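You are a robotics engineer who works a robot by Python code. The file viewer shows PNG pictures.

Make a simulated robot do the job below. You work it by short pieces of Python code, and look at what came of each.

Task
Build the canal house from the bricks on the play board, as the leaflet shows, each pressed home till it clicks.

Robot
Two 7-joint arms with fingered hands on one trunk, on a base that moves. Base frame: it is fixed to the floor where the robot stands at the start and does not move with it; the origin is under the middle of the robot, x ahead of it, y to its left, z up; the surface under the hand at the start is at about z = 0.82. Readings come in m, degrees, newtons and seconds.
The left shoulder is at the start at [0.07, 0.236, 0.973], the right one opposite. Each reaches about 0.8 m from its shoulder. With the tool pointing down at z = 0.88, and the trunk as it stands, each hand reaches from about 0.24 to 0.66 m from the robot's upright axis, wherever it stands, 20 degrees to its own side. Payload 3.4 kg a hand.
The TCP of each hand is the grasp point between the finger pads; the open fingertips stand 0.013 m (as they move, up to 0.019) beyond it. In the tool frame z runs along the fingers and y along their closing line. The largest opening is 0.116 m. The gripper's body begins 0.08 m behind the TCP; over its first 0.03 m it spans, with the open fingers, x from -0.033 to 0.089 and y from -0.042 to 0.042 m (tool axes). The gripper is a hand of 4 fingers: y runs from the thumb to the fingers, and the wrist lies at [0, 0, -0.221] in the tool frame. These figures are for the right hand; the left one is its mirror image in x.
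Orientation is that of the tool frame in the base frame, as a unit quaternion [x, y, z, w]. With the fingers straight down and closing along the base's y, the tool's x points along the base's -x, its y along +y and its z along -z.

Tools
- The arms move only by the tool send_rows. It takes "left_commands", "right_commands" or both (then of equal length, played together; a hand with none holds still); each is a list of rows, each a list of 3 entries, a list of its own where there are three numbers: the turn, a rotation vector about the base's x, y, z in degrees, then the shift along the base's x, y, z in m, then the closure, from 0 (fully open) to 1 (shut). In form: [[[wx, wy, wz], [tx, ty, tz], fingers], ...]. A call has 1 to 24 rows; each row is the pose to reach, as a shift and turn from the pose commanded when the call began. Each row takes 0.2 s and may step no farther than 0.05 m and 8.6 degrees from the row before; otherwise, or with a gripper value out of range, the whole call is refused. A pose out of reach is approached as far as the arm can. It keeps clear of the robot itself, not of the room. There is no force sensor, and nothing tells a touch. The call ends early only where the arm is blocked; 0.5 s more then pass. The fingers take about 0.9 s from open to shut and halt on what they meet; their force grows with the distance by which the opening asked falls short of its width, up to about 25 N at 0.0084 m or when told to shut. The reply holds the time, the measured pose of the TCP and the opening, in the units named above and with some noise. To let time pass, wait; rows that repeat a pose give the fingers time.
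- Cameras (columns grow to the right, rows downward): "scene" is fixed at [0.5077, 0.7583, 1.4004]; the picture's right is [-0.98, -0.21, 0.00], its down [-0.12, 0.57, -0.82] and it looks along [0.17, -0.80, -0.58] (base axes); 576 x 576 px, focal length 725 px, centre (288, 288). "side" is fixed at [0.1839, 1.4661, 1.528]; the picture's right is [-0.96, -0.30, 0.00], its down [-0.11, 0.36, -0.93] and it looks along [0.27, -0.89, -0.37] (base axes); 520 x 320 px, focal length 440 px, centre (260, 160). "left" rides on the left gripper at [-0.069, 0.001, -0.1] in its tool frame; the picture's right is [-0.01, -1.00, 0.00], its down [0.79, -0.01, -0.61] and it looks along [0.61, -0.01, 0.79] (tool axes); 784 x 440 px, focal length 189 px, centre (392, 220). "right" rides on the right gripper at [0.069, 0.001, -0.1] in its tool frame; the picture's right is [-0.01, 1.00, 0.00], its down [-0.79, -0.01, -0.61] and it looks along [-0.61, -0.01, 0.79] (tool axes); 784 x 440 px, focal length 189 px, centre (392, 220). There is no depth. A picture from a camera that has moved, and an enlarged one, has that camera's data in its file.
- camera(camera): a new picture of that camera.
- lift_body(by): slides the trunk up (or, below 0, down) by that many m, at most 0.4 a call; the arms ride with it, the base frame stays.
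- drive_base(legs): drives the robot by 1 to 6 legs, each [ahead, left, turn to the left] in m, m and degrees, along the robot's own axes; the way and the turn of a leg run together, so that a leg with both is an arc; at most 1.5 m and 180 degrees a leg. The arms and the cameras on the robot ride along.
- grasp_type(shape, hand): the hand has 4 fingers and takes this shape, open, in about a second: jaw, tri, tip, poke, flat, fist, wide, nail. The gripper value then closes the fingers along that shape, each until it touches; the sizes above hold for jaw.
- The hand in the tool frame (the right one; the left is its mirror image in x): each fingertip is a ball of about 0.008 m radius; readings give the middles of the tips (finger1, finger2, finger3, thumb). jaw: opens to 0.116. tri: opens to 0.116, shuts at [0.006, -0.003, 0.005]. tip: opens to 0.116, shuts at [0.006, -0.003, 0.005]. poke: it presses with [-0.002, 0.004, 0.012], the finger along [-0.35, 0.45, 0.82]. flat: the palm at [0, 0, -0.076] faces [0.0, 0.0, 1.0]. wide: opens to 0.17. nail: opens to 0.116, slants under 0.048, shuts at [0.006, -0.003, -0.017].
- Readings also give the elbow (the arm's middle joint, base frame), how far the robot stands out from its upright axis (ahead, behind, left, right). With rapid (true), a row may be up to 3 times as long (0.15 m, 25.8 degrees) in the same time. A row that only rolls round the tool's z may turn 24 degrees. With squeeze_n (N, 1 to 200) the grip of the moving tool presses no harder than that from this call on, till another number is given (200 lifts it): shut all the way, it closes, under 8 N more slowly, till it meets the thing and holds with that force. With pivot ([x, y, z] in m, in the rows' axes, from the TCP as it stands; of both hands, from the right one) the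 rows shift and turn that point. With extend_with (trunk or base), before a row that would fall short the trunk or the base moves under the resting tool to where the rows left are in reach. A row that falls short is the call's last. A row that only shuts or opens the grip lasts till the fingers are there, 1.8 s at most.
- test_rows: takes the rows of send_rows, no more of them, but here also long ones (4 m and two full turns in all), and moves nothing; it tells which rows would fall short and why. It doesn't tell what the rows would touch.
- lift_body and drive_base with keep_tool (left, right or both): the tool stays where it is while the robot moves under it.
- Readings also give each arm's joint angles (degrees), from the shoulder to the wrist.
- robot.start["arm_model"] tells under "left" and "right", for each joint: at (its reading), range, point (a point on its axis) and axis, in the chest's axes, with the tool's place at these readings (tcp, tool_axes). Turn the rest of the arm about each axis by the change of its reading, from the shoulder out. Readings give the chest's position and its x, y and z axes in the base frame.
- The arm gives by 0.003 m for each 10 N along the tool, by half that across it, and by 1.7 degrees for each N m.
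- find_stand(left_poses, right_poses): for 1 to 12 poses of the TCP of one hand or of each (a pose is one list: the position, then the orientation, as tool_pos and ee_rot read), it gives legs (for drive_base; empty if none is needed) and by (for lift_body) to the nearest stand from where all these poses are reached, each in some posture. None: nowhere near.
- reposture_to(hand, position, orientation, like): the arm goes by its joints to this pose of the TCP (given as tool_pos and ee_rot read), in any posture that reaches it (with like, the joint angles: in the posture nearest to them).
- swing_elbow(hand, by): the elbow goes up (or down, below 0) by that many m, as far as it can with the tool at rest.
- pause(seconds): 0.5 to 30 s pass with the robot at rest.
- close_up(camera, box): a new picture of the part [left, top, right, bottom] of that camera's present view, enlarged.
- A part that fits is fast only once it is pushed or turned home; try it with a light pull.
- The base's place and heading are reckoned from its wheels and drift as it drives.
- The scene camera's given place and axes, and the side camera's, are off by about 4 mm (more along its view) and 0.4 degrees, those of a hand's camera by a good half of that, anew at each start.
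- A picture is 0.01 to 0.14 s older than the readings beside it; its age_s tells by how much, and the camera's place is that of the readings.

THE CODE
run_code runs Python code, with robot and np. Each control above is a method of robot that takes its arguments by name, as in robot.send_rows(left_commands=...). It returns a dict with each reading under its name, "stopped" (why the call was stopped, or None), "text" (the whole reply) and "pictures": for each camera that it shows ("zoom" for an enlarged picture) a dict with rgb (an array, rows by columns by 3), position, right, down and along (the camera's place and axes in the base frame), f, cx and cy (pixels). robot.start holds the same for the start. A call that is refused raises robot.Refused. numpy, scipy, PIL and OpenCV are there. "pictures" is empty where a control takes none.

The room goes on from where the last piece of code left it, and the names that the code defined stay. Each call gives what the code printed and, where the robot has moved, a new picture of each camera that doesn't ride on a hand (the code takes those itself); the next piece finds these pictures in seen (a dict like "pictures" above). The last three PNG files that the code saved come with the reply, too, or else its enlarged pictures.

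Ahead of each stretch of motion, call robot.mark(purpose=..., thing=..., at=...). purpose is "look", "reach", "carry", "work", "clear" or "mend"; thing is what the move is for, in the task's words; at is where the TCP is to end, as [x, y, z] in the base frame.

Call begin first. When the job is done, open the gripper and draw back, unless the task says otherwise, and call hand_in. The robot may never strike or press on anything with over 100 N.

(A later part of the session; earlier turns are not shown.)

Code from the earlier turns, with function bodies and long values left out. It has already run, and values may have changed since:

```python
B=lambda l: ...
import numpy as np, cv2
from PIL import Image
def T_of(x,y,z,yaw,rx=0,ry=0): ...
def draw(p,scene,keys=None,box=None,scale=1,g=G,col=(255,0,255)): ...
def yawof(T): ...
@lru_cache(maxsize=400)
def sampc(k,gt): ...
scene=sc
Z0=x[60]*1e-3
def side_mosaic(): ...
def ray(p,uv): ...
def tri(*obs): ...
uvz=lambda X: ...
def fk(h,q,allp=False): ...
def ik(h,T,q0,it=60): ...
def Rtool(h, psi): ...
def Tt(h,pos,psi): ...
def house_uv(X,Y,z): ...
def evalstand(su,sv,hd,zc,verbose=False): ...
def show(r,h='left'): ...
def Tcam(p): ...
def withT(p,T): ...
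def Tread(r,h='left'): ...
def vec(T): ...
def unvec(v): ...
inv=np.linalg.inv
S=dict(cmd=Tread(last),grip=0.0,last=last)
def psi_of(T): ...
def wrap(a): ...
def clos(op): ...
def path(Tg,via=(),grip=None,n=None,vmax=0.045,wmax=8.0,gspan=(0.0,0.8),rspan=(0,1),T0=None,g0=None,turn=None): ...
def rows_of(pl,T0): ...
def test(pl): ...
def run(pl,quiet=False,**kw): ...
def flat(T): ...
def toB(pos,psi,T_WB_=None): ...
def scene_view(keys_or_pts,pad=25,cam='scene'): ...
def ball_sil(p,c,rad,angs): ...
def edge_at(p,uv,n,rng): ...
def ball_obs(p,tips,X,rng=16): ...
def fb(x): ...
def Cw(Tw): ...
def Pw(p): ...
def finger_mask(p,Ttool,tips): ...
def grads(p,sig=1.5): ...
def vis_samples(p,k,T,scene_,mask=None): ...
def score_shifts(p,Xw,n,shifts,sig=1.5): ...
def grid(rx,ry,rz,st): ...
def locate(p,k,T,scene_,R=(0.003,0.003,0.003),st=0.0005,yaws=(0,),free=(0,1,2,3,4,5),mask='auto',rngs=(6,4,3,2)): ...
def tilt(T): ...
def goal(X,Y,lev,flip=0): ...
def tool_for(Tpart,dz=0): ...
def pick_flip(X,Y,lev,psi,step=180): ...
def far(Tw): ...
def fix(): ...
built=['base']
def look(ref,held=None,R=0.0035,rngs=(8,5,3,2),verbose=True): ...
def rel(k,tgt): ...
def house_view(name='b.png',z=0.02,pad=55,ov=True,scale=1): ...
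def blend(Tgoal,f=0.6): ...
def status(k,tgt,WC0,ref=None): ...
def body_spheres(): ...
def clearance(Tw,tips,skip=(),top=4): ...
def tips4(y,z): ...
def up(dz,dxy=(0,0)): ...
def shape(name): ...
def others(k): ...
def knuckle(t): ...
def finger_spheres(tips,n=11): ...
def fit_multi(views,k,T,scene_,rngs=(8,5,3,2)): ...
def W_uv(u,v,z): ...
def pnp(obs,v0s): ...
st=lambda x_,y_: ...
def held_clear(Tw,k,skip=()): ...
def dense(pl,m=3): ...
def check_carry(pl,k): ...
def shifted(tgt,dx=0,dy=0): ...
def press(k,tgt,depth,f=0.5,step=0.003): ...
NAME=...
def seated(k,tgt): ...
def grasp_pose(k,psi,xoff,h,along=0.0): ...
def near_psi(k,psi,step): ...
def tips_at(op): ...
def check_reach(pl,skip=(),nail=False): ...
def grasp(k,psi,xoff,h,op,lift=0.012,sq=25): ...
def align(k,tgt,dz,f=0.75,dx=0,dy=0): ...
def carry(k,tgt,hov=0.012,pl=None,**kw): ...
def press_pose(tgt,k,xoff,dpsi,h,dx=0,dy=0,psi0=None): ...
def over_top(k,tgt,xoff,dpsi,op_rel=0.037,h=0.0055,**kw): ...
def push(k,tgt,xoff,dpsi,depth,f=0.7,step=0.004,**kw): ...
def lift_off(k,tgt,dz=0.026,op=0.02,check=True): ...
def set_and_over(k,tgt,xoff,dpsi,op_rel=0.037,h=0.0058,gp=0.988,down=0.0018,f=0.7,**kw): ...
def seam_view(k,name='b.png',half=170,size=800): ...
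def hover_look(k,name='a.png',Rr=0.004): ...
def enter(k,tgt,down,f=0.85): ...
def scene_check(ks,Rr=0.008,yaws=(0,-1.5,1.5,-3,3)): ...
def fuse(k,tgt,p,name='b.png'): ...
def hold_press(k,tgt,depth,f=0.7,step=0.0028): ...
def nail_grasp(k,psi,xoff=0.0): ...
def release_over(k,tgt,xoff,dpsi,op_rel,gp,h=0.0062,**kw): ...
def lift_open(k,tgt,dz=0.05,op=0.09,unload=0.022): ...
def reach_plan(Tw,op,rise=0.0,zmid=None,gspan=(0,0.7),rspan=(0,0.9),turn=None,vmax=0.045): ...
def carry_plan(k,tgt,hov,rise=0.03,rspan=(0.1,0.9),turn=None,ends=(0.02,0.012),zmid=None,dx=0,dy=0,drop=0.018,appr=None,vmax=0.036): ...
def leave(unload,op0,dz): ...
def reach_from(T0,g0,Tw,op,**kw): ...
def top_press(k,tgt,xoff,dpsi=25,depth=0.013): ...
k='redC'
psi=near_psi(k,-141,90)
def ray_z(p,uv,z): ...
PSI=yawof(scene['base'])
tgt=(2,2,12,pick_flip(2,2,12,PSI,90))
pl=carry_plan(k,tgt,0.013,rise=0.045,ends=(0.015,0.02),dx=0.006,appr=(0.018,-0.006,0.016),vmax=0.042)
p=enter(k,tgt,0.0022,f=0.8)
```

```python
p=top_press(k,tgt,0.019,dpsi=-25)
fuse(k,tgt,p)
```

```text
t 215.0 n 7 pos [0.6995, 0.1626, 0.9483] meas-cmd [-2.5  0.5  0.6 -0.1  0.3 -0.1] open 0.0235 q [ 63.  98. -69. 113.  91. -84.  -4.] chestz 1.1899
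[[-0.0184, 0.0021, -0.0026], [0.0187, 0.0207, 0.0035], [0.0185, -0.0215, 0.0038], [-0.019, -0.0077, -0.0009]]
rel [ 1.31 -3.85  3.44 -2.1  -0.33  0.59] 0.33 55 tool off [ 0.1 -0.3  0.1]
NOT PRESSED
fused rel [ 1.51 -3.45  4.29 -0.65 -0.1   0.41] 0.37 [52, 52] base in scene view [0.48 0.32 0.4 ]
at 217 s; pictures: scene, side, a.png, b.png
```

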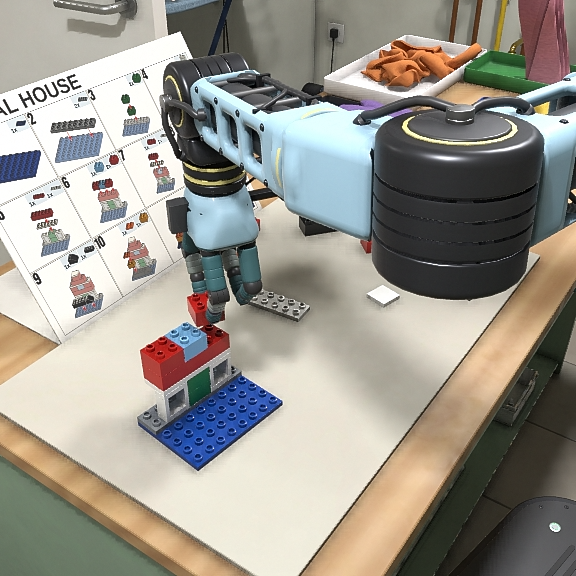

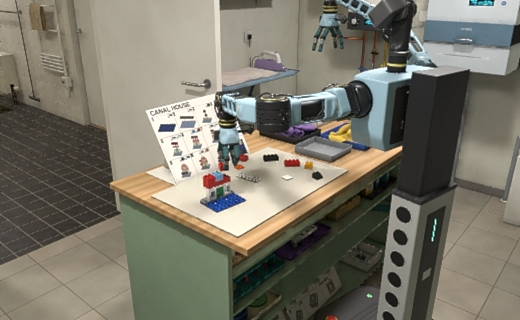

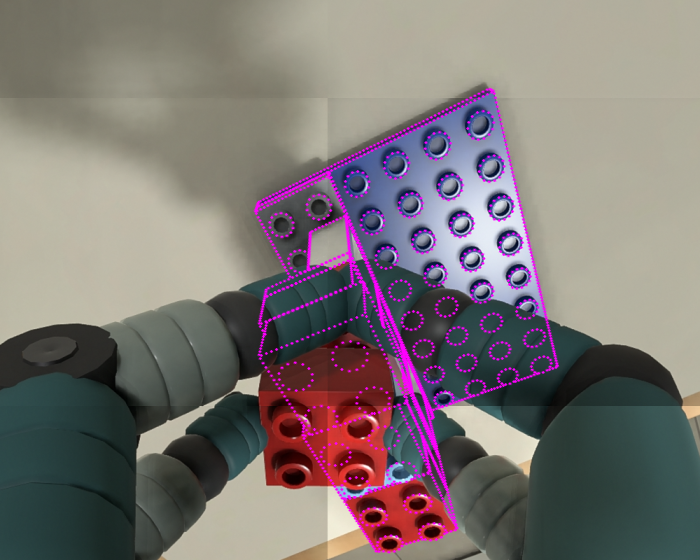

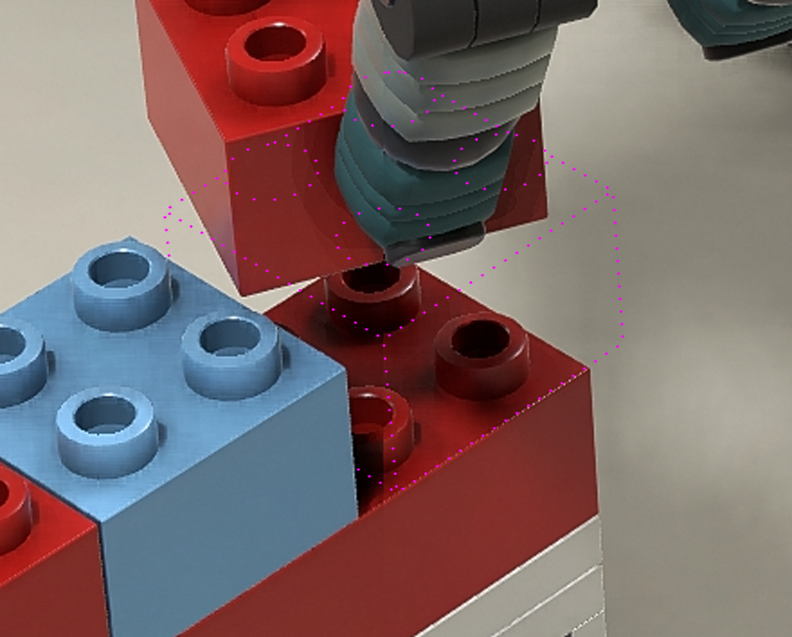

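```python
H=np.eye(4); H[:3,:3]=Tt('left',[0,0,0],PSI)[:3,:3].T@goal(*tgt)[:3,:3]; H[:3,3]=[0.0201,-0.0001,0.0197]; S['hold']=H
scene[k]=S['W']@H
Sv=scene_check(['redA','lblue'])
p=look(built,held=k); fuse(k,tgt,p); print((S['hold'][:3,3]*1e3).round(1))
Image.fromarray(draw(p,scene,box=[1100,300,2100,1100],scale=0.7)).save('a.png')
print(S['last']['text'])
```

```text
base moved [0.48 0.32 0.4 ] 0.21 1211
  redA height over seat mm 0.39 err 0.2 255
  lblue height over seat mm 0.36 err 0.28 223
look: shift mm [ 0.76 -1.12 -0.11] deg [0.02 0.01 0.47] err 0.24 1078 W [0.7038 0.1593 0.9496] -144.62 W-read [ 1.9 -0.  -0.1]
held: moved in hand [-0.42  0.14 -1.09] hold [19.68  0.04 18.61] err 0.2 159
fused rel [ -0.5    0.57  26.13  -0.34  -0.13 -25.21] 0.39 [116, 162] base in scene view [ 0.    0.   -0.01]
[19.9 -0.  18.7]
time: 215.0
left_tool_pos: [0.6995, 0.1626, 0.9483]
left_ee_rot: [0.952, 0.307, -0.005, -0.002]
left_opening: 0.0235
left_shape: jaw
left_fingertips: [[-0.0184, 0.0021, -0.0026], [0.0187, 0.0207, 0.0035], [0.0185, -0.0215, 0.0038], [-0.019, -0.0077, -0.0009]]
left_joint angles: [63.4, 97.9, -68.6, 113.4, 91.4, -84.2, -4.4]
left_elbow: [0.4826, 0.3778, 1.2018]
right_tool_pos: [0.48, -0.4335, 1.2783]
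right_ee_rot: [0.291, 0.957, -0.001, -0.001]
right_opening: 0.1159
right_shape: jaw
right_fingertips: [[0.0191, 0.0662, 0.0048], [-0.0191, 0.0656, 0.0046], [-0.0194, -0.0656, 0.0059], [0.019, -0.0661, 0.0046]]
right_joint angles: [130.1, 19.5, -100.3, 52.2, -61.3, 115.5, 125.8]
right_elbow: [0.2103, -0.4177, 1.3585]
left joints allow a turn about the tool's z of: [160.0, -170.0]
trunk travel left (down, up): [-0.698, 0.242]
robot x, y, heading: [0.1457, -0.0155, -33.8]
stands out: [0.563, 0.263, 0.571, 0.369]
chest position: [0.1473, -0.014, 1.1899]
chest axes: [[0.8317, -0.5553, -0.0023], [0.5553, 0.8317, -0.0012], [0.0026, -0.0003, 1.0]]
at 224 s; pictures: b.png, a.png
```

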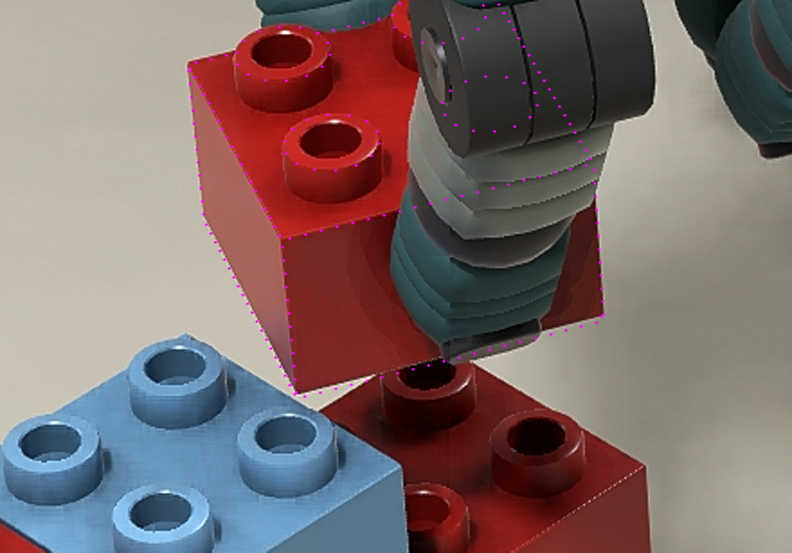

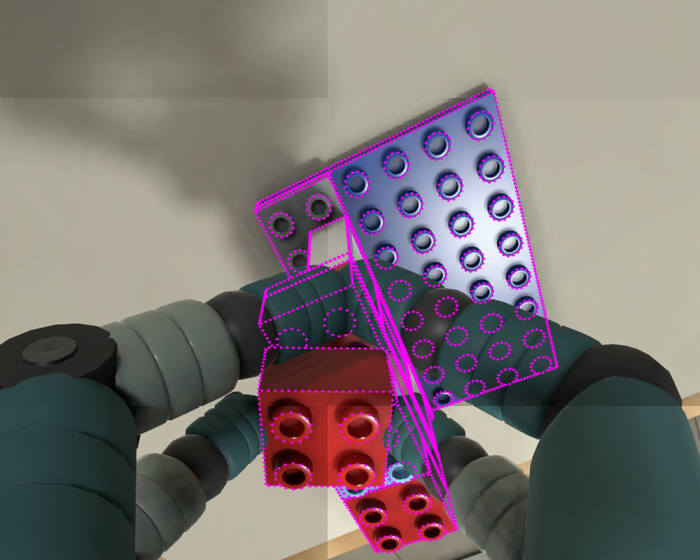

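```python
PSI=yawof(scene['base'])
robot.mark(purpose='mend',thing=NAME[k],at=[float(v) for v in Cw(tool_for(goal(*tgt),0.003))[:3,3]])
T1=Cw(tool_for(shifted(tgt,0.003,0),0.0262)); T2=Cw(tool_for(shifted(tgt,0.001,0),0.0062))
pl=path(T1,wmax=8.5); pl+=path(T2,T0=T1,n=3)
check_carry(pl,k)
run(pl); p=look(built,held=k); fuse(k,tgt,p)
```

```text
rows 7 | hand (11.2, 'lblue') | part [2.7, 2.8, 3.0, 4.3, 2.7, 1.9, 1.3] | every row is in reach
t 225.9 n 7 pos [0.7053, 0.1562, 0.9282] meas-cmd [-1.8  0.8  0.5  0.3 -0.  -0.1] open 0.0231 q [ 61.  96. -69. 112.  89. -81.  22.] chestz 1.1899
look: shift mm [-1.03  0.47 -1.32] deg [ 0.17 -0.09 -0.14] err 0.24 839 W [0.7082 0.1532 0.9285] -119.55 W-read [ 0.5  0.3 -1.1]
held: moved in hand [-0.27  0.09 -0.22] hold [19.62  0.07 18.45] err 0.28 157
fused rel [ 1.08 -0.8   5.54  0.13 -0.22 -0.07] 0.37 [148, 155] base in scene view [ 0.    0.   -0.01]
at 228 s; pictures: scene, side, b.png
```

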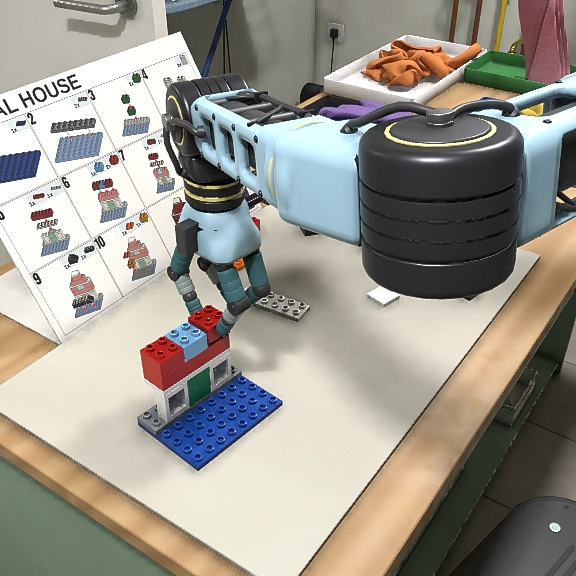

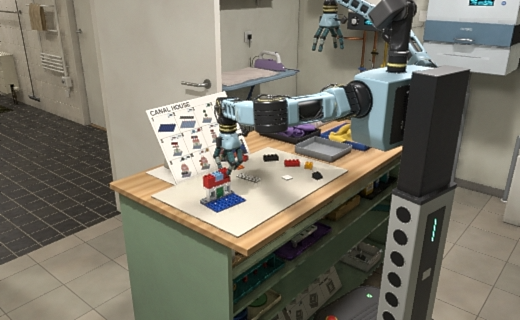

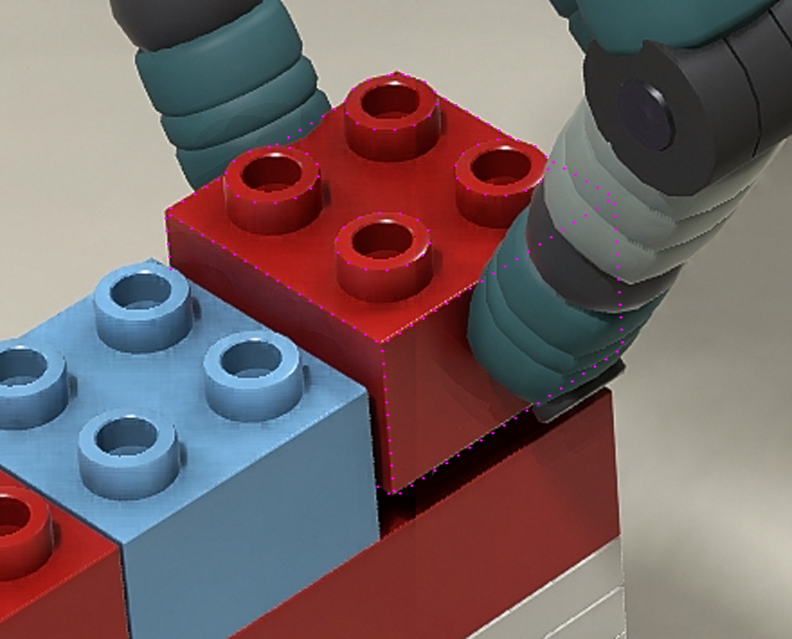

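```python
p=enter(k,tgt,0.0022,f=0.8); fuse(k,tgt,p)
v=rel(k,tgt)
if abs(v[0])<0.5 and abs(v[1])<0.5 and v[2]<4.0:
    r=run([(up(0),clos(0.042))]); print(r['left_fingertips'])
```

```text
rel [ 0.08 -0.07  3.68  0.25 -0.08  0.07] give [0.1 0.1 1.7] hold [19.6  0.1 18.4] tips [[-0.0184, 0.0021, -0.0026], [0.0187, 0.0207, 0.0035], [0.0185, -0.0215, 0.0038], [-0.019, -0.0077, -0.0009]]
fused rel [ 0.12 -0.03  3.74  0.2  -0.28 -0.11] 0.27 [145, 158] base in scene view [-0.   -0.02 -0.01]
t 235.4 n 1 pos [0.7035, 0.1559, 0.9268] meas-cmd [-4.6  0.2  2.5  0.1 -0.  -0.2] open 0.0427 q [ 60.  96. -69. 112.  89. -81.  22.] chestz 1.1899
[[-0.0191, 0.0282, 0.0047], [0.0191, 0.0305, 0.0051], [0.0186, -0.029, 0.0051], [-0.019, -0.029, 0.0041]]
at 235 s; pictures: scene, side, b.png
```

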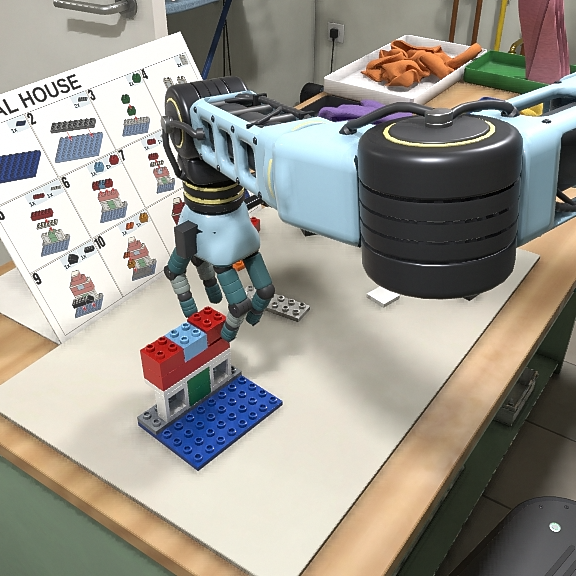

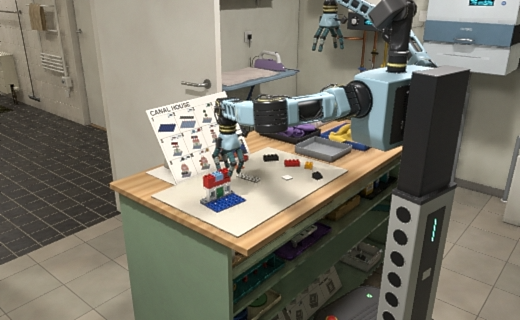

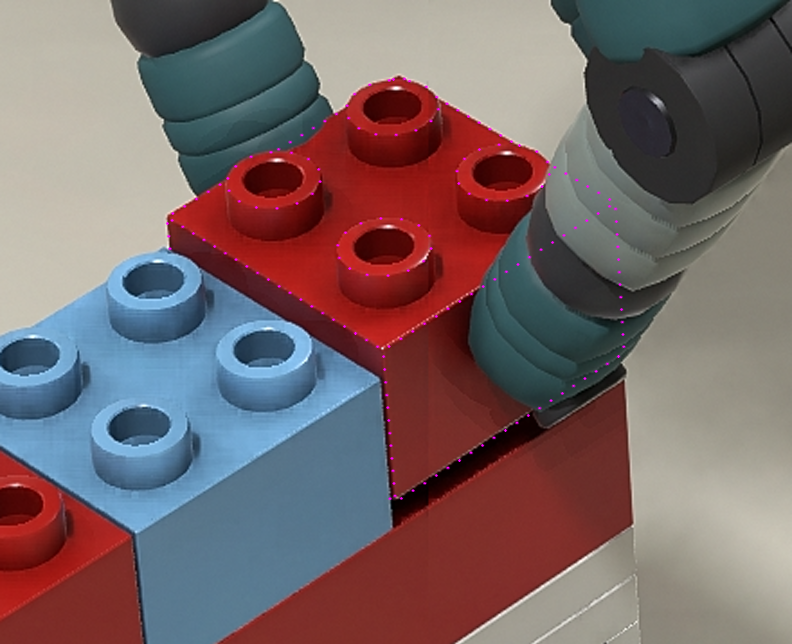

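```python
def over(k,tgt,xoff,dpsi,gp=0.988,h=0.0062,**kw):
    S['WC']=S['WCfree']; g=S['grip']
    Tg=Cw(press_pose(tgt,k,xoff,dpsi,h,**kw)); dz=Tg[2,3]-S['cmd'][2,3]
    robot.mark(purpose='work',thing='press the '+NAME[k]+' home',at=[float(v) for v in Tg[:3,3]-[0,0,h]])
    pl=([(up(dz*0.5),g)] if dz>0.014 else [])+[(up(dz+0.001),g)]
    pl+=path(Tg,T0=pl[-1][0],g0=g,grip=gp,gspan=(0,0.7),wmax=8.5,n=None if abs(dpsi)>12 else 2)
    r=run(pl); print(r['left_fingertips'])
    p=look(built,verbose=False); S['WCfree']=S['WC'].copy()
    T,e,n=locate(p,k,shifted(tgt)@T_of(0,0,0.0035,0),{q:v for q,v in scene.items() if q!=k},R=(0.002,0.002,0.002)); scene[k]=T
    print('rel',rel(k,tgt),round(e,2),n,'tool off',((S['W'][:3,3]-press_pose(tgt,k,xoff,dpsi,h,**kw)[:3,3])*1e3).round(1))
    return p
p=over(k,tgt,0.019,-25)
h0=S['hold'].copy(); fuse(k,tgt,p); S['hold']=h0
v=rel(k,tgt)
if abs(v[0])<0.7 and abs(v[1])<0.7 and abs(v[5])<2:
    p=push(k,tgt,0.019,-25,0.013,f=0.6,step=0.0035); fuse(k,tgt,p)
```

```text
t 237.2 n 6 pos [0.6991, 0.1636, 0.9496] meas-cmd [-3.5  1.7  0.8  0.1  0.1  0.2] open 0.0005 q [ 61.  98. -66. 114.  92. -84.  -4.] chestz 1.1899
[[-0.019, 0.0074, 0.0041], [0.0182, 0.0073, 0.0056], [0.0192, -0.0095, 0.0043], [-0.019, -0.0093, 0.0047]]
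rel [ 0.28 -0.2   3.52 -0.26 -0.66  0.42] 0.27 101 tool off [ 0.3 -0.2  1. ]
fused rel [ 0.09  0.11  3.68  0.26 -0.2   0.03] 0.26 [179, 101] base in scene view [-0.   -0.03 -0.01]
t 238.8 n 6 pos [0.6985, 0.1614, 0.9386] meas-cmd [-3.9 -0.6 10.   0.4 -0.6  0.4] open 0.0 q [ 60.  98. -67. 113.  90. -81.  -4.] chestz 1.1893
rel [ 0.13 -0.22  0.02 -0.46 -0.1   0.68] 0.21 87 give [-0.2 -0.6  9.3] TCP over stud tops 11.5 [[-0.0194, 0.0047, 0.0036], [0.0184, 0.004, 0.0038], [0.0193, -0.005, 0.0031], [-0.0189, -0.0042, 0.0035]]
fused rel [-0.09 -0.07  0.19 -0.17  0.44  0.33] 0.28 [161, 87] base in scene view [-0.01 -0.04 -0.01]
at 239 s; pictures: scene, side, a.png, b.png
```

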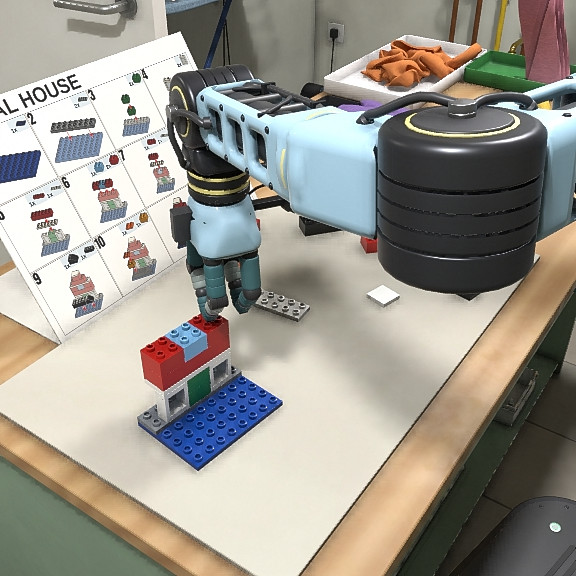

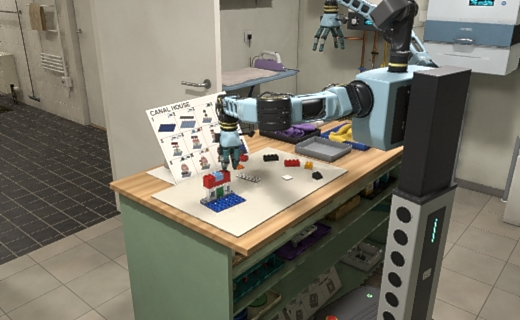

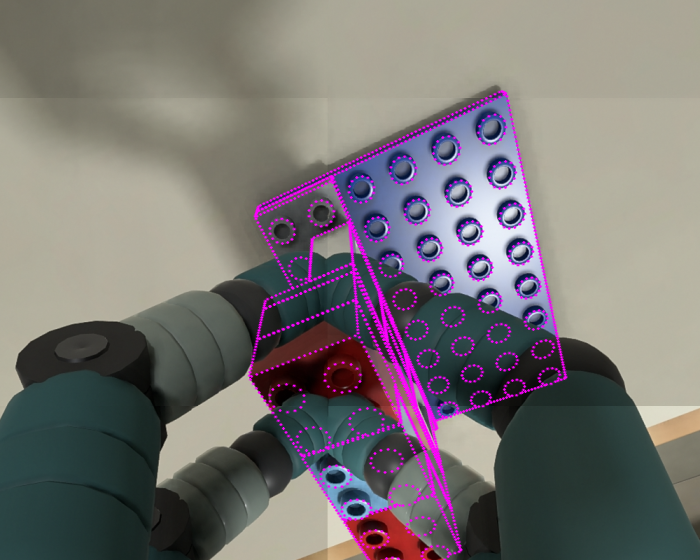

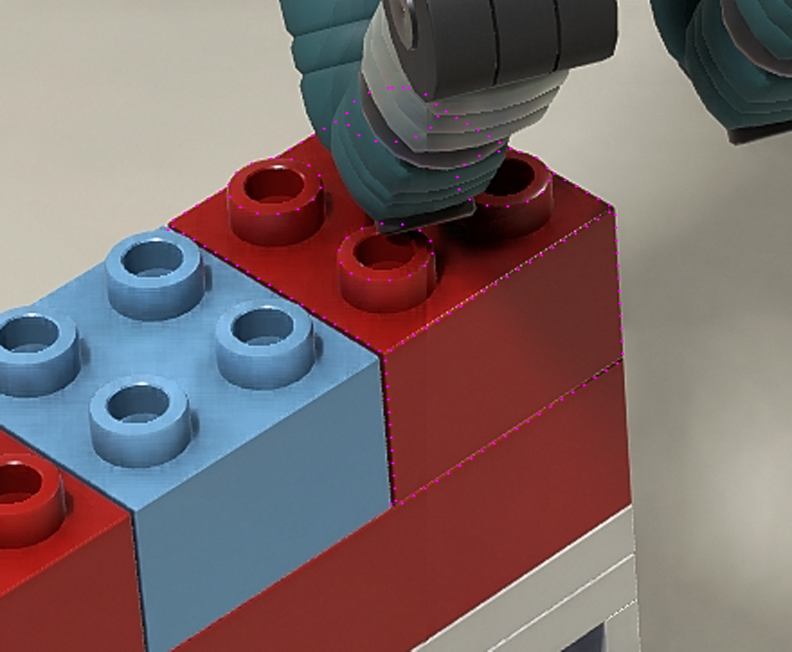

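```python
lift_open(k,tgt,dz=0.04,op=0.10,unload=0.022)
Sv=scene_check(['redC','lblue','redA','red6','whiteA']); Image.fromarray(draw(Sv,scene,keys=[],scale=0.7)).save('b.png')
p=look(built); fix()
k='whiteB'; psi=near_psi(k,-198,180); Tw=grasp_pose(k,psi,0,0.018)
pl=reach_plan(Tw,0.042,rise=0.0,zmid=S['cmd'][2,3]-0.03,gspan=(0.1,0.85))
print(psi,clearance(grasp_pose(k,psi,0,-0.0053),tips4(0.026,-0.015),skip=[k]))
g_=S['grip']; S['grip']=0.0; pl=reach_plan(Tw,0.042,rise=0.0,zmid=S['cmd'][2,3]-0.03,gspan=(0.1,0.85)); check_reach(pl,nail=True); S['grip']=g_
```

```text
base moved [ 0.   -0.04 -0.01] 0.22 1222
  redC height over seat mm 0.3 err 0.18 169
  lblue height over seat mm 0.38 err 0.21 225
  redA height over seat mm 0.39 err 0.19 252
  red6 height over seat mm 0.5 err 0.28 201
  whiteA height over seat mm 0.56 err 0.2 176
look: shift mm [ 1.54  2.01 -1.47] deg [-0.37 -0.21 -0.33] err 0.25 2676 W [0.7036 0.1604 0.9714] -144.79 W-read [ 2.1  1.  -1.5]
-197.82359874364423 [(56.6, 'orange'), (74.0, 'grayB'), (76.8, 'base'), (81.0, 'tile')]
rows 9 | hand (13.7, 'redC') at 3 | every row is in reach
at 240 s; pictures: scene, side, b.png
```

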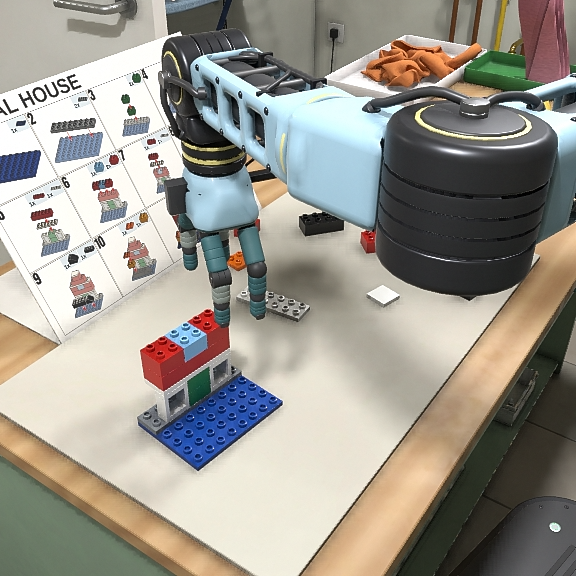

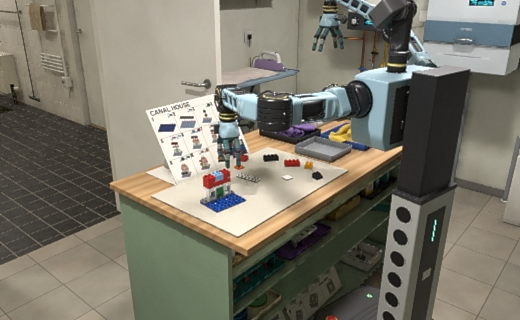

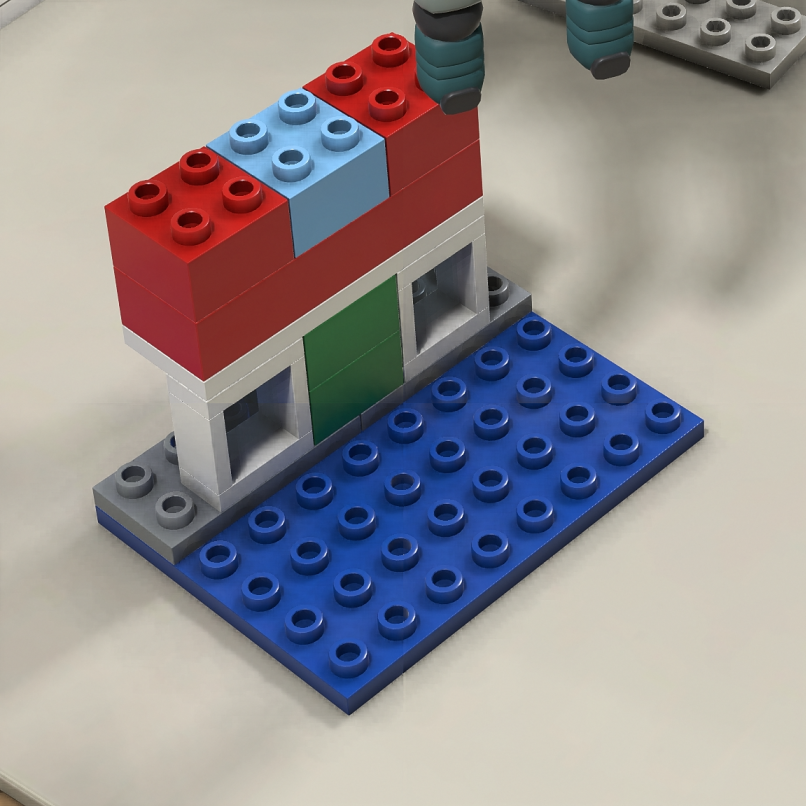

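```python
g_=S['grip']; S['grip']=0.0
pl=reach_plan(Tw,0.042,rise=0.0,zmid=S['cmd'][2,3]-0.012,gspan=(0.15,0.85)); check_reach(pl,nail=True); S['grip']=g_
robot.mark(purpose='reach',thing=NAME[k],at=[float(v) for v in pl[-1][0][:3,3]-[0,0,0.023]])
shape('nail')
r=run(pl); print(r['left_fingertips'])
p=hover_look(k)
```

```text
rows 9 | hand (20.9, 'whiteB') at 8 | every row is in reach
nail 241.2 None [[-0.0189, 0.0663, 0.005], [0.0189, 0.0656, 0.0056], [0.0192, -0.0657, 0.0039], [-0.0194, -0.0661, 0.0055]]
t 243.5 n 9 pos [0.6842, 0.0037, 0.8441] meas-cmd [-4.1  0.9  0.9  0.   0.1  0.2] open 0.0234 q [ 54.  66. -69. 106.  73. -82. -36.] chestz 1.1886
[[-0.0187, 0.0192, -0.0171], [0.0191, 0.0193, -0.0176], [0.0191, -0.0197, -0.0159], [-0.0187, -0.0218, -0.0157]]
look: shift mm [ 0.12 -1.44 -1.84] deg [0.18 0.19 0.33] err 0.39 1095 W [ 0.6876 -0.      0.8447] 162.26 W-read [ 2.4 -0.7 -0.7]
whiteB moved [ 0.14 -0.14  0.01] err 0.41 482 in tool [-0.1 -1.6 16.7]
at 244 s; pictures: scene, side, a.png
```

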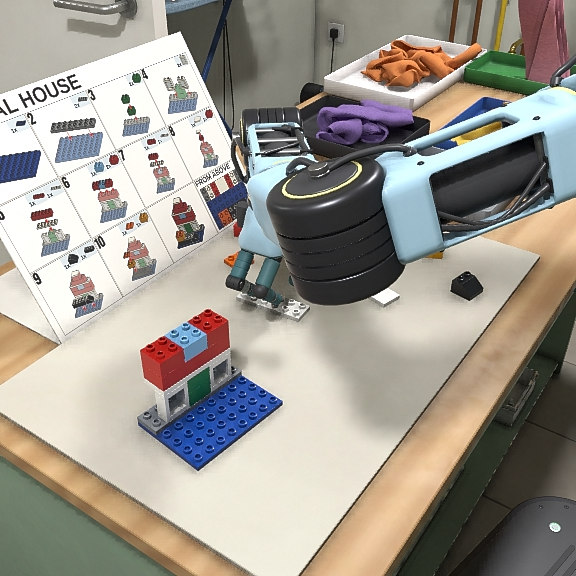

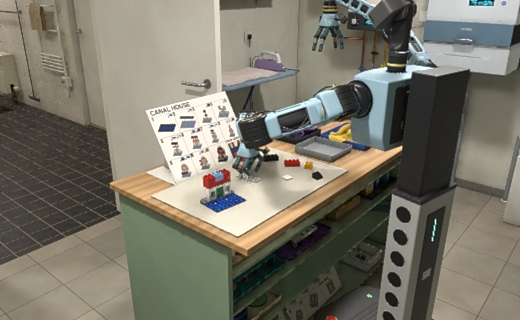

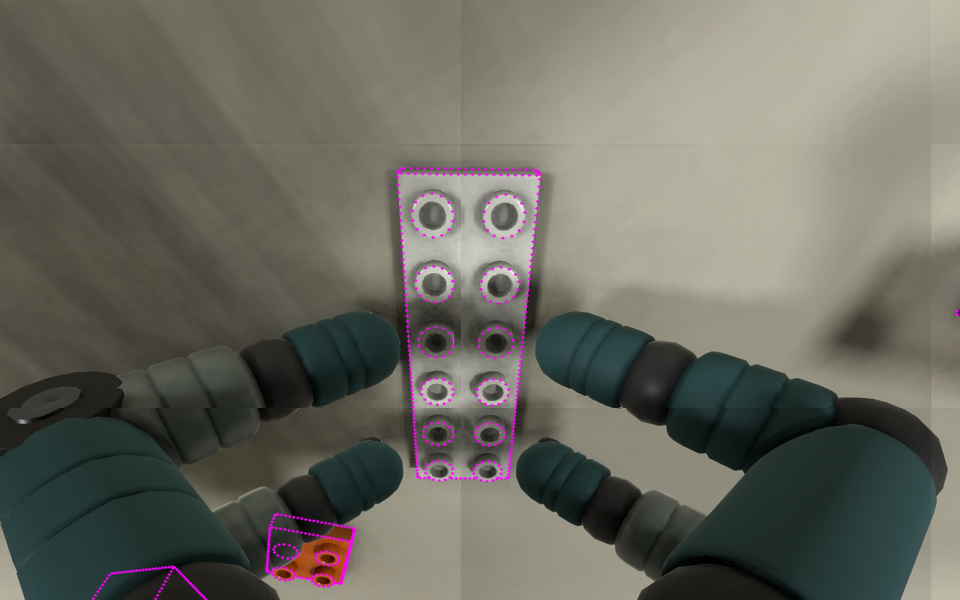

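```python
r=robot.camera(camera='left'); print([q for q in r.keys()])
if 'left_fingertips' not in r:
    r=robot.pause(seconds=0.5)
print(r['left_fingertips'],r['left_opening'])
Image.fromarray(robot.camera(camera='left')['pictures']['left']['rgb']).save('a.png')
```

```text
['stopped', 'text', 'taken', 'pictures']
[[-0.0188, 0.0267, -0.0155], [0.0187, 0.0264, -0.0144], [0.0191, -0.027, -0.0148], [-0.0193, -0.0274, -0.0145]] 0.0416
at 244 s; pictures: scene, side, a.png
```

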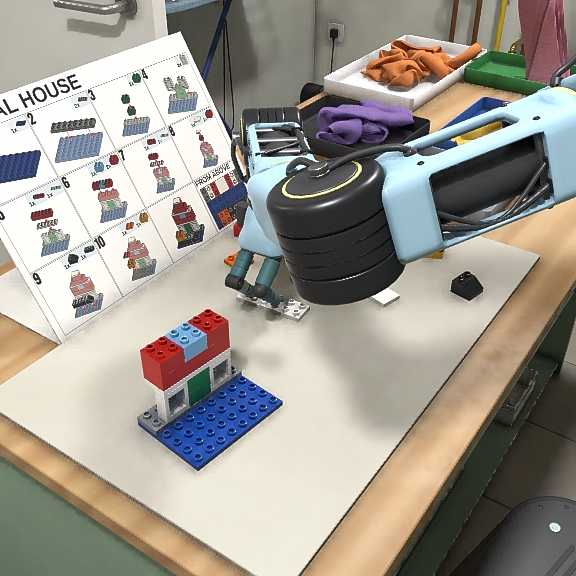

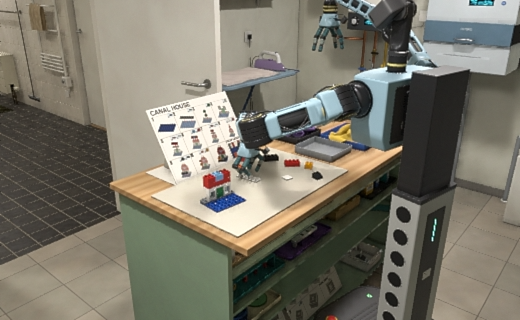

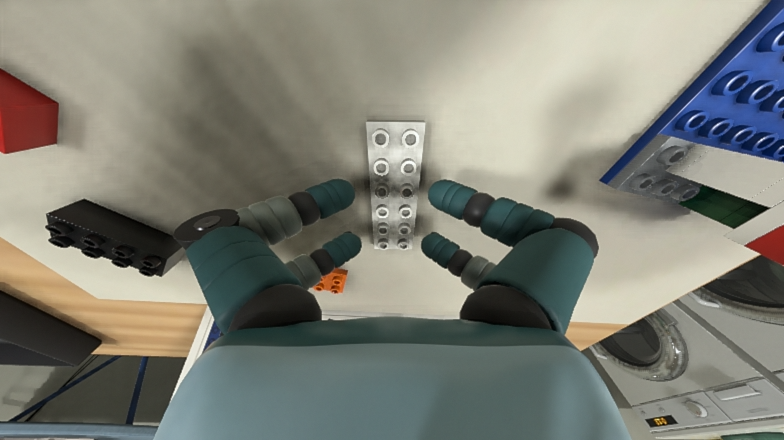

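```python
def nail_close(k,psi,xoff,h=-0.0053,sq=6):
    psi=near_psi(k,psi,90); Tw=grasp_pose(k,psi,xoff,h); Tg=Cw(Tw)
    r=run(path(Tg,n=4),squeeze_n=sq); print(r['left_fingertips'])
    r=run([(Tg,1.0)]); print(r['left_fingertips'])
    S['hold']=inv(Tw)@scene[k]
    return r
r=nail_close(k,psi,0.0)
```

```text
t 245.3 n 4 pos [0.684, 0.0052, 0.8228] meas-cmd [-4.6  0.8  1.7 -0.2  0.2  0.3] open 0.0416 q [ 52.  66. -70. 104.  72. -79. -36.] chestz 1.1886
[[-0.0188, 0.0267, -0.0155], [0.0187, 0.0264, -0.0144], [0.0191, -0.027, -0.0148], [-0.0193, -0.0274, -0.0145]]
t 246.9 n 1 pos [0.6853, 0.0043, 0.8248] meas-cmd [-3.3 -0.1  3.7 -0.1  0.   0.3] open 0.0192 q [ 52.  66. -70. 104.  72. -79. -36.] chestz 1.1882
[[-0.0189, 0.0178, -0.0169], [0.0195, 0.0183, -0.0167], [0.0186, -0.0182, -0.018], [-0.019, -0.0189, -0.0173]]
at 247 s; pictures: scene, side
```

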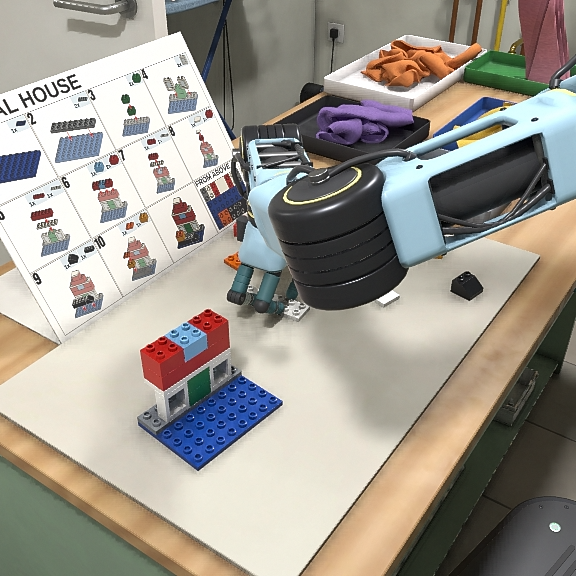

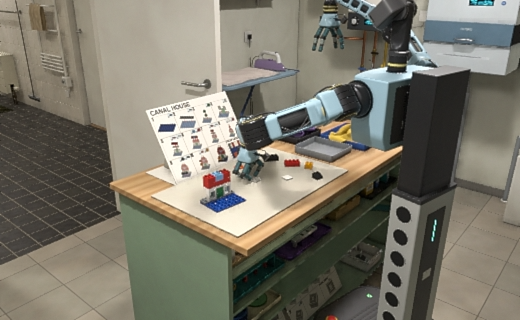

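```python
def nail_lift(k,hz=-0.0035,dzs=(0.001,0.002,0.006,0.014,0.022),sq=10):
    S['hold'][2,3]=hz
    robot.mark(purpose='carry',thing=NAME[k],at=[float(v) for v in up(dzs[-1])[:3,3]])
    r=run([(up(dz),1.0) for dz in dzs],squeeze_n=sq); print(r['left_fingertips'])
    p=look(others(k)+built,held=k); print('height',round((scene[k][2,3]-Z0)*1e3,1),'tilt',tilt(scene[k]).round(2)); fix()
    Image.fromarray(draw(p,scene,box=[1100,300,2100,1200],scale=0.7)).save('a.png'); return p
p=nail_lift(k)
```

```text
t 248.4 n 5 pos [0.6856, 0.0038, 0.8438] meas-cmd [-3.  -0.6  0.7 -0.3  0.1  0.4] open 0.0192 q [ 55.  67. -71. 106.  74. -81. -36.] chestz 1.189
[[-0.0189, 0.0178, -0.0169], [0.0195, 0.0183, -0.0167], [0.0191, -0.0171, -0.0162], [-0.019, -0.0189, -0.0173]]
look: shift mm [ 0.86 -0.1  -0.12] deg [-0.16 -0.07  0.11] err 0.43 1102 W [0.689  0.0013 0.8447] 162.3 W-read [ 2.4  0.6 -0.4]
held: moved in hand [-0.16  0.51  0.57] hold [-0.16  0.51 -2.93] err 0.28 417
height 19.6 tilt [0.1  0.01]
at 248 s; pictures: scene, side, a.png
```

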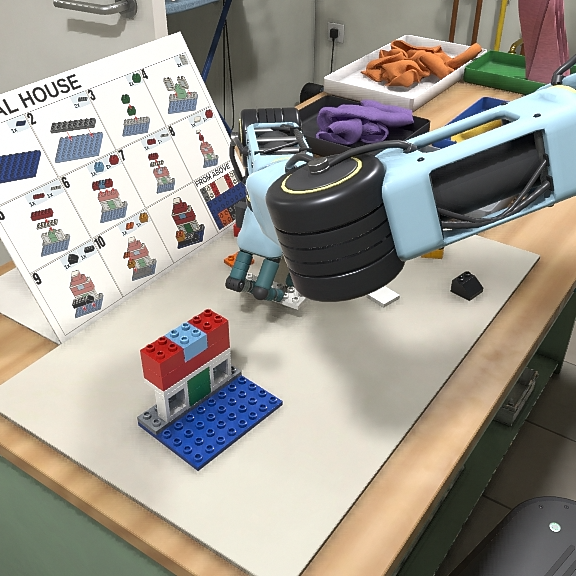

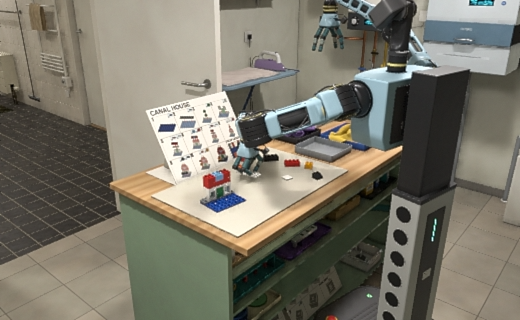

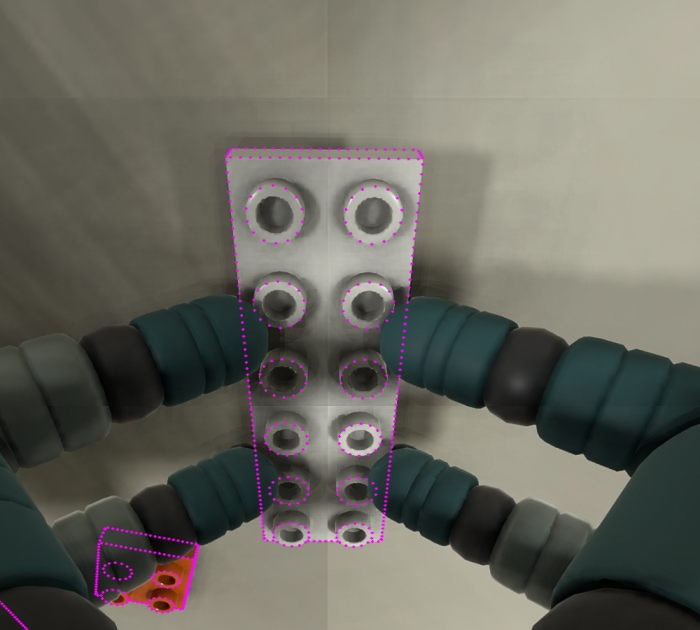

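```python
PSI=yawof(scene['base'])
tgt=(0,2,15,pick_flip(0,2,15,PSI,180)); print(tgt)
pl=carry_plan(k,tgt,0.012,rise=0.07,ends=(0.015,0.045),drop=0.016,vmax=0.034); check_carry(pl,k)
Ts=[S['WC']@T for T in dense(pl)]; mc=min(held_clear(T,k)[0] for T in Ts[:-4]); print(mc)
if mc>7:
    p=carry(k,tgt,pl=pl)
    p=align(k,tgt,0.0056); fuse(k,tgt,p)
```

```text
(0, 2, 15, 0)
rows 15 | hand (16.3, 'redA') | part [46.4, 50.9, 63.8, 86.1, 111.8, 90.6, 69.1, 50.2, 34.8, 28.0, 24.2, 19.0, 12.8, 8.2, 6.6] | every row is in reach
9.7
t 251.8 n 15 pos [0.7287, 0.2035, 0.9335] meas-cmd [-3.8  1.1  2.   0.1  0.1  0.1] open 0.0193 q [ 54.  99. -64. 105.  92. -80.  11.] chestz 1.1888
look: shift mm [ 2.15  0.54 -1.19] deg [ 0.27  0.11 -0.24] err 0.31 1066 W [0.7337 0.2008 0.934 ] -119.64 W-read [ 2.2  0.9 -1. ]
held: moved in hand [0.03 0.04 0.13] hold [-0.13  0.56 -2.81] err 0.25 423
rel [-1.27 -1.68 12.81 -0.09 -0.16  0.03]
rel [ 0.24  0.62  5.36 -0.12 -0.16 -0.07] hold [-0.1  0.6 -2.8]
fused rel [ 0.4   0.68  5.62 -0.04 -0.22 -0.14] 0.42 [238, 422] base in scene view [0. 0. 0.]
at 253 s; pictures: scene, side, a.png, b.png
```

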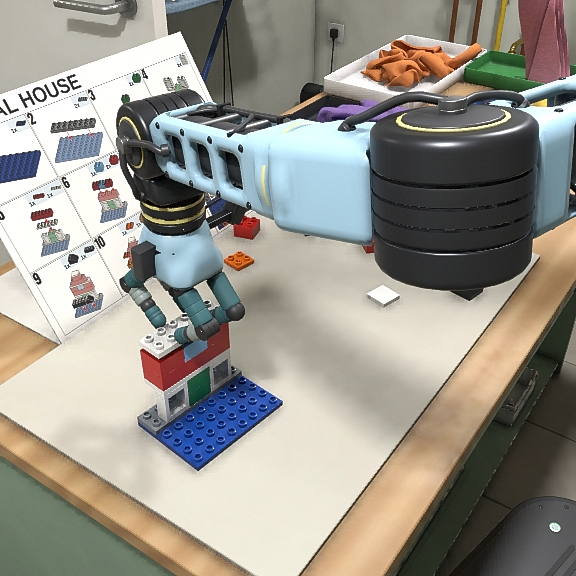

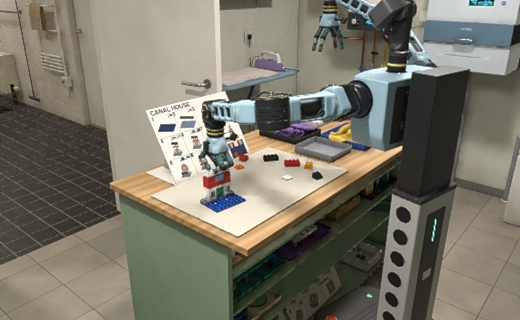

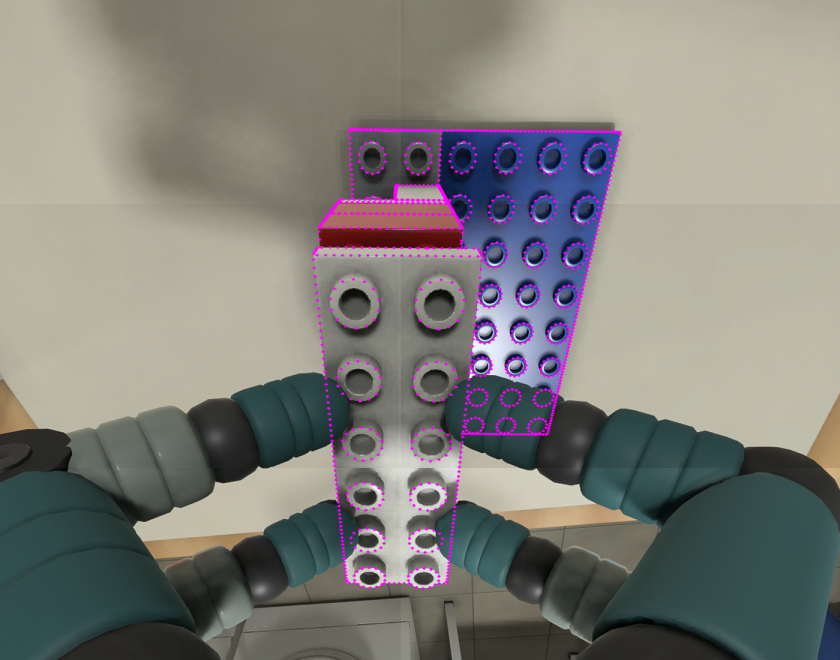

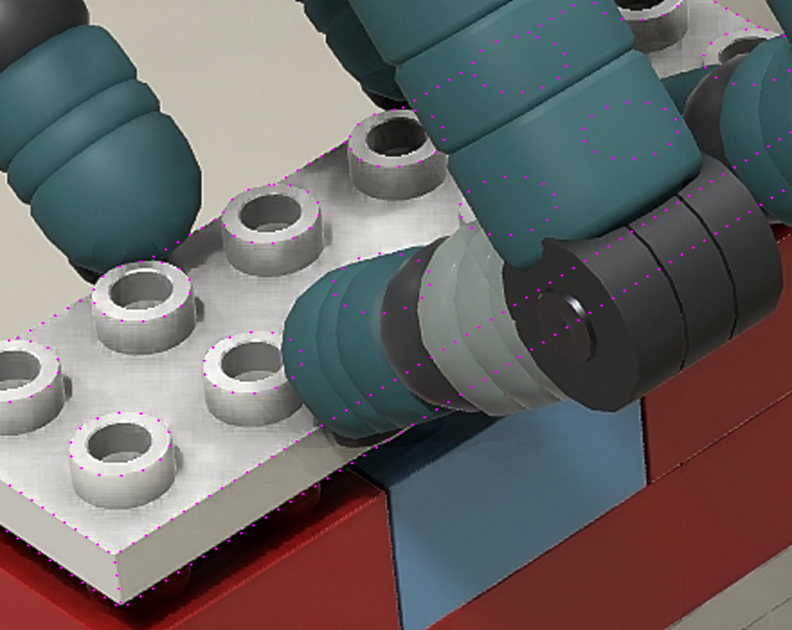

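```python
p=enter(k,tgt,0.0026,f=0.7); fuse(k,tgt,p)
```

```text
rel [-0.05  0.1   3.46 -0.18 -0.03 -0.04] give [-0.1  0.   1.1] hold [-0.1  0.6 -2.9] tips [[-0.0189, 0.0178, -0.0169], [0.0195, 0.0183, -0.0167], [0.0191, -0.0171, -0.0162], [-0.0187, -0.017, -0.0179]]
fused rel [ 0.12  0.16  3.75 -0.08 -0.1  -0.11] 0.41 [234, 409] base in scene view [-0.08  0.05  0.01]
at 253 s; pictures: scene, side, b.png
```

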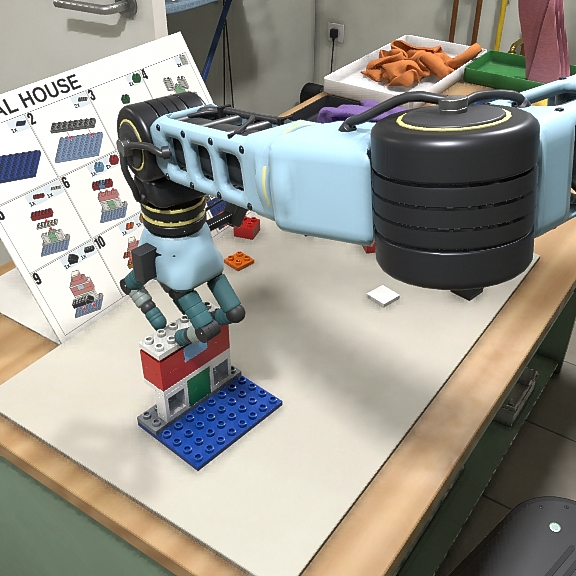

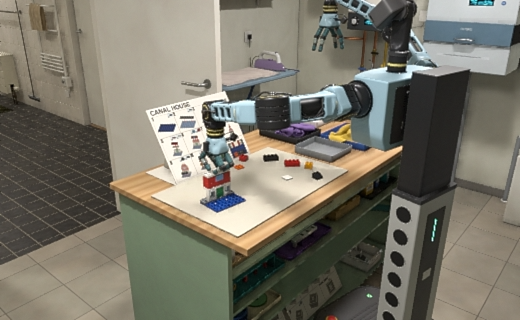

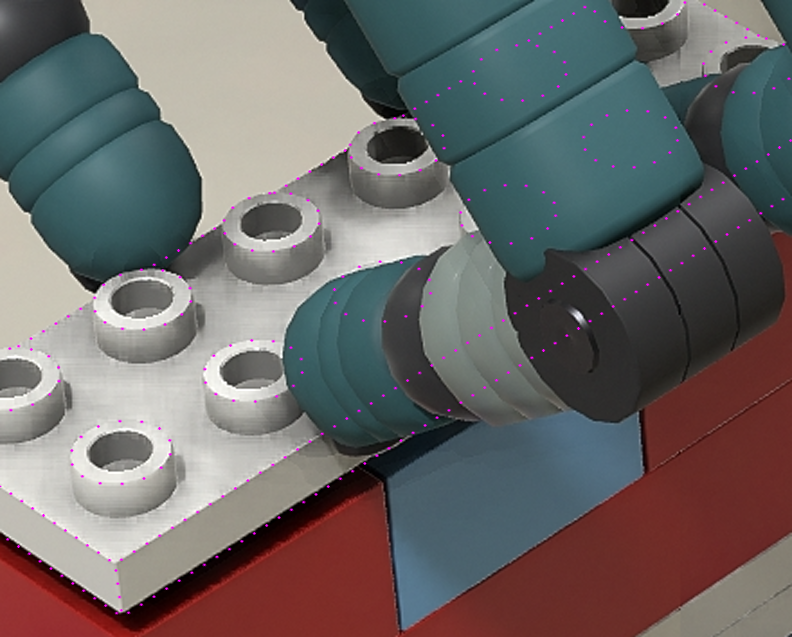

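```python
S['tipz']=-0.0068
r=run([(up(0),clos(0.04))]); print(r['left_fingertips'])
if min(abs(t[1]) for t in r['left_fingertips'])>0.023:
    p=over(k,tgt,0,0,gp=clos(0.006))
    r=run([(up(0),clos(0.004))]); print(r['left_fingertips'])
    p=look(built,verbose=False); S['WCfree']=S['WC'].copy()
    fuse(k,tgt,p)
```

```text
t 254.5 n 1 pos [0.731, 0.2013, 0.9223] meas-cmd [-1.9 -0.1  1.1 -0.2  0.4 -0.2] open 0.0405 q [ 54.  98. -65. 104.  92. -78.  12.] chestz 1.1888
[[-0.019, 0.0254, -0.0168], [0.0196, 0.0271, -0.0159], [0.0185, -0.0263, -0.0159], [-0.0191, -0.0261, -0.0166]]
t 255.7 n 3 pos [0.7289, 0.202, 0.9326] meas-cmd [-4.2  0.9  0.9 -0.   0.1 -0.3] open 0.0109 q [ 54.  99. -64. 105.  92. -80.  12.] chestz 1.1888
[[-0.0187, 0.0119, -0.0195], [0.0186, 0.0116, -0.0188], [0.0193, -0.012, -0.0185], [-0.0193, -0.0118, -0.0187]]
rel [-0.05  0.08  3.48 -0.33 -0.07 -0.03] 0.28 296 tool off [-0.6  0.7 -1. ]
t 256.5 n 1 pos [0.729, 0.2019, 0.9325] meas-cmd [-4.1  0.8  0.8 -0.   0.1 -0.3] open 0.0044 q [ 54.  99. -64. 105.  92. -80.  12.] chestz 1.1888
[[-0.0192, 0.0078, -0.0194], [0.0191, 0.008, -0.0194], [0.0191, -0.0084, -0.0193], [-0.0189, -0.009, -0.019]]
fused rel [ 0.01  0.14  3.76 -0.15  0.04 -0.08] 0.41 [233, 250] base in scene view [-0.08  0.05  0.01]
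at 257 s; pictures: scene, side, b.png
```

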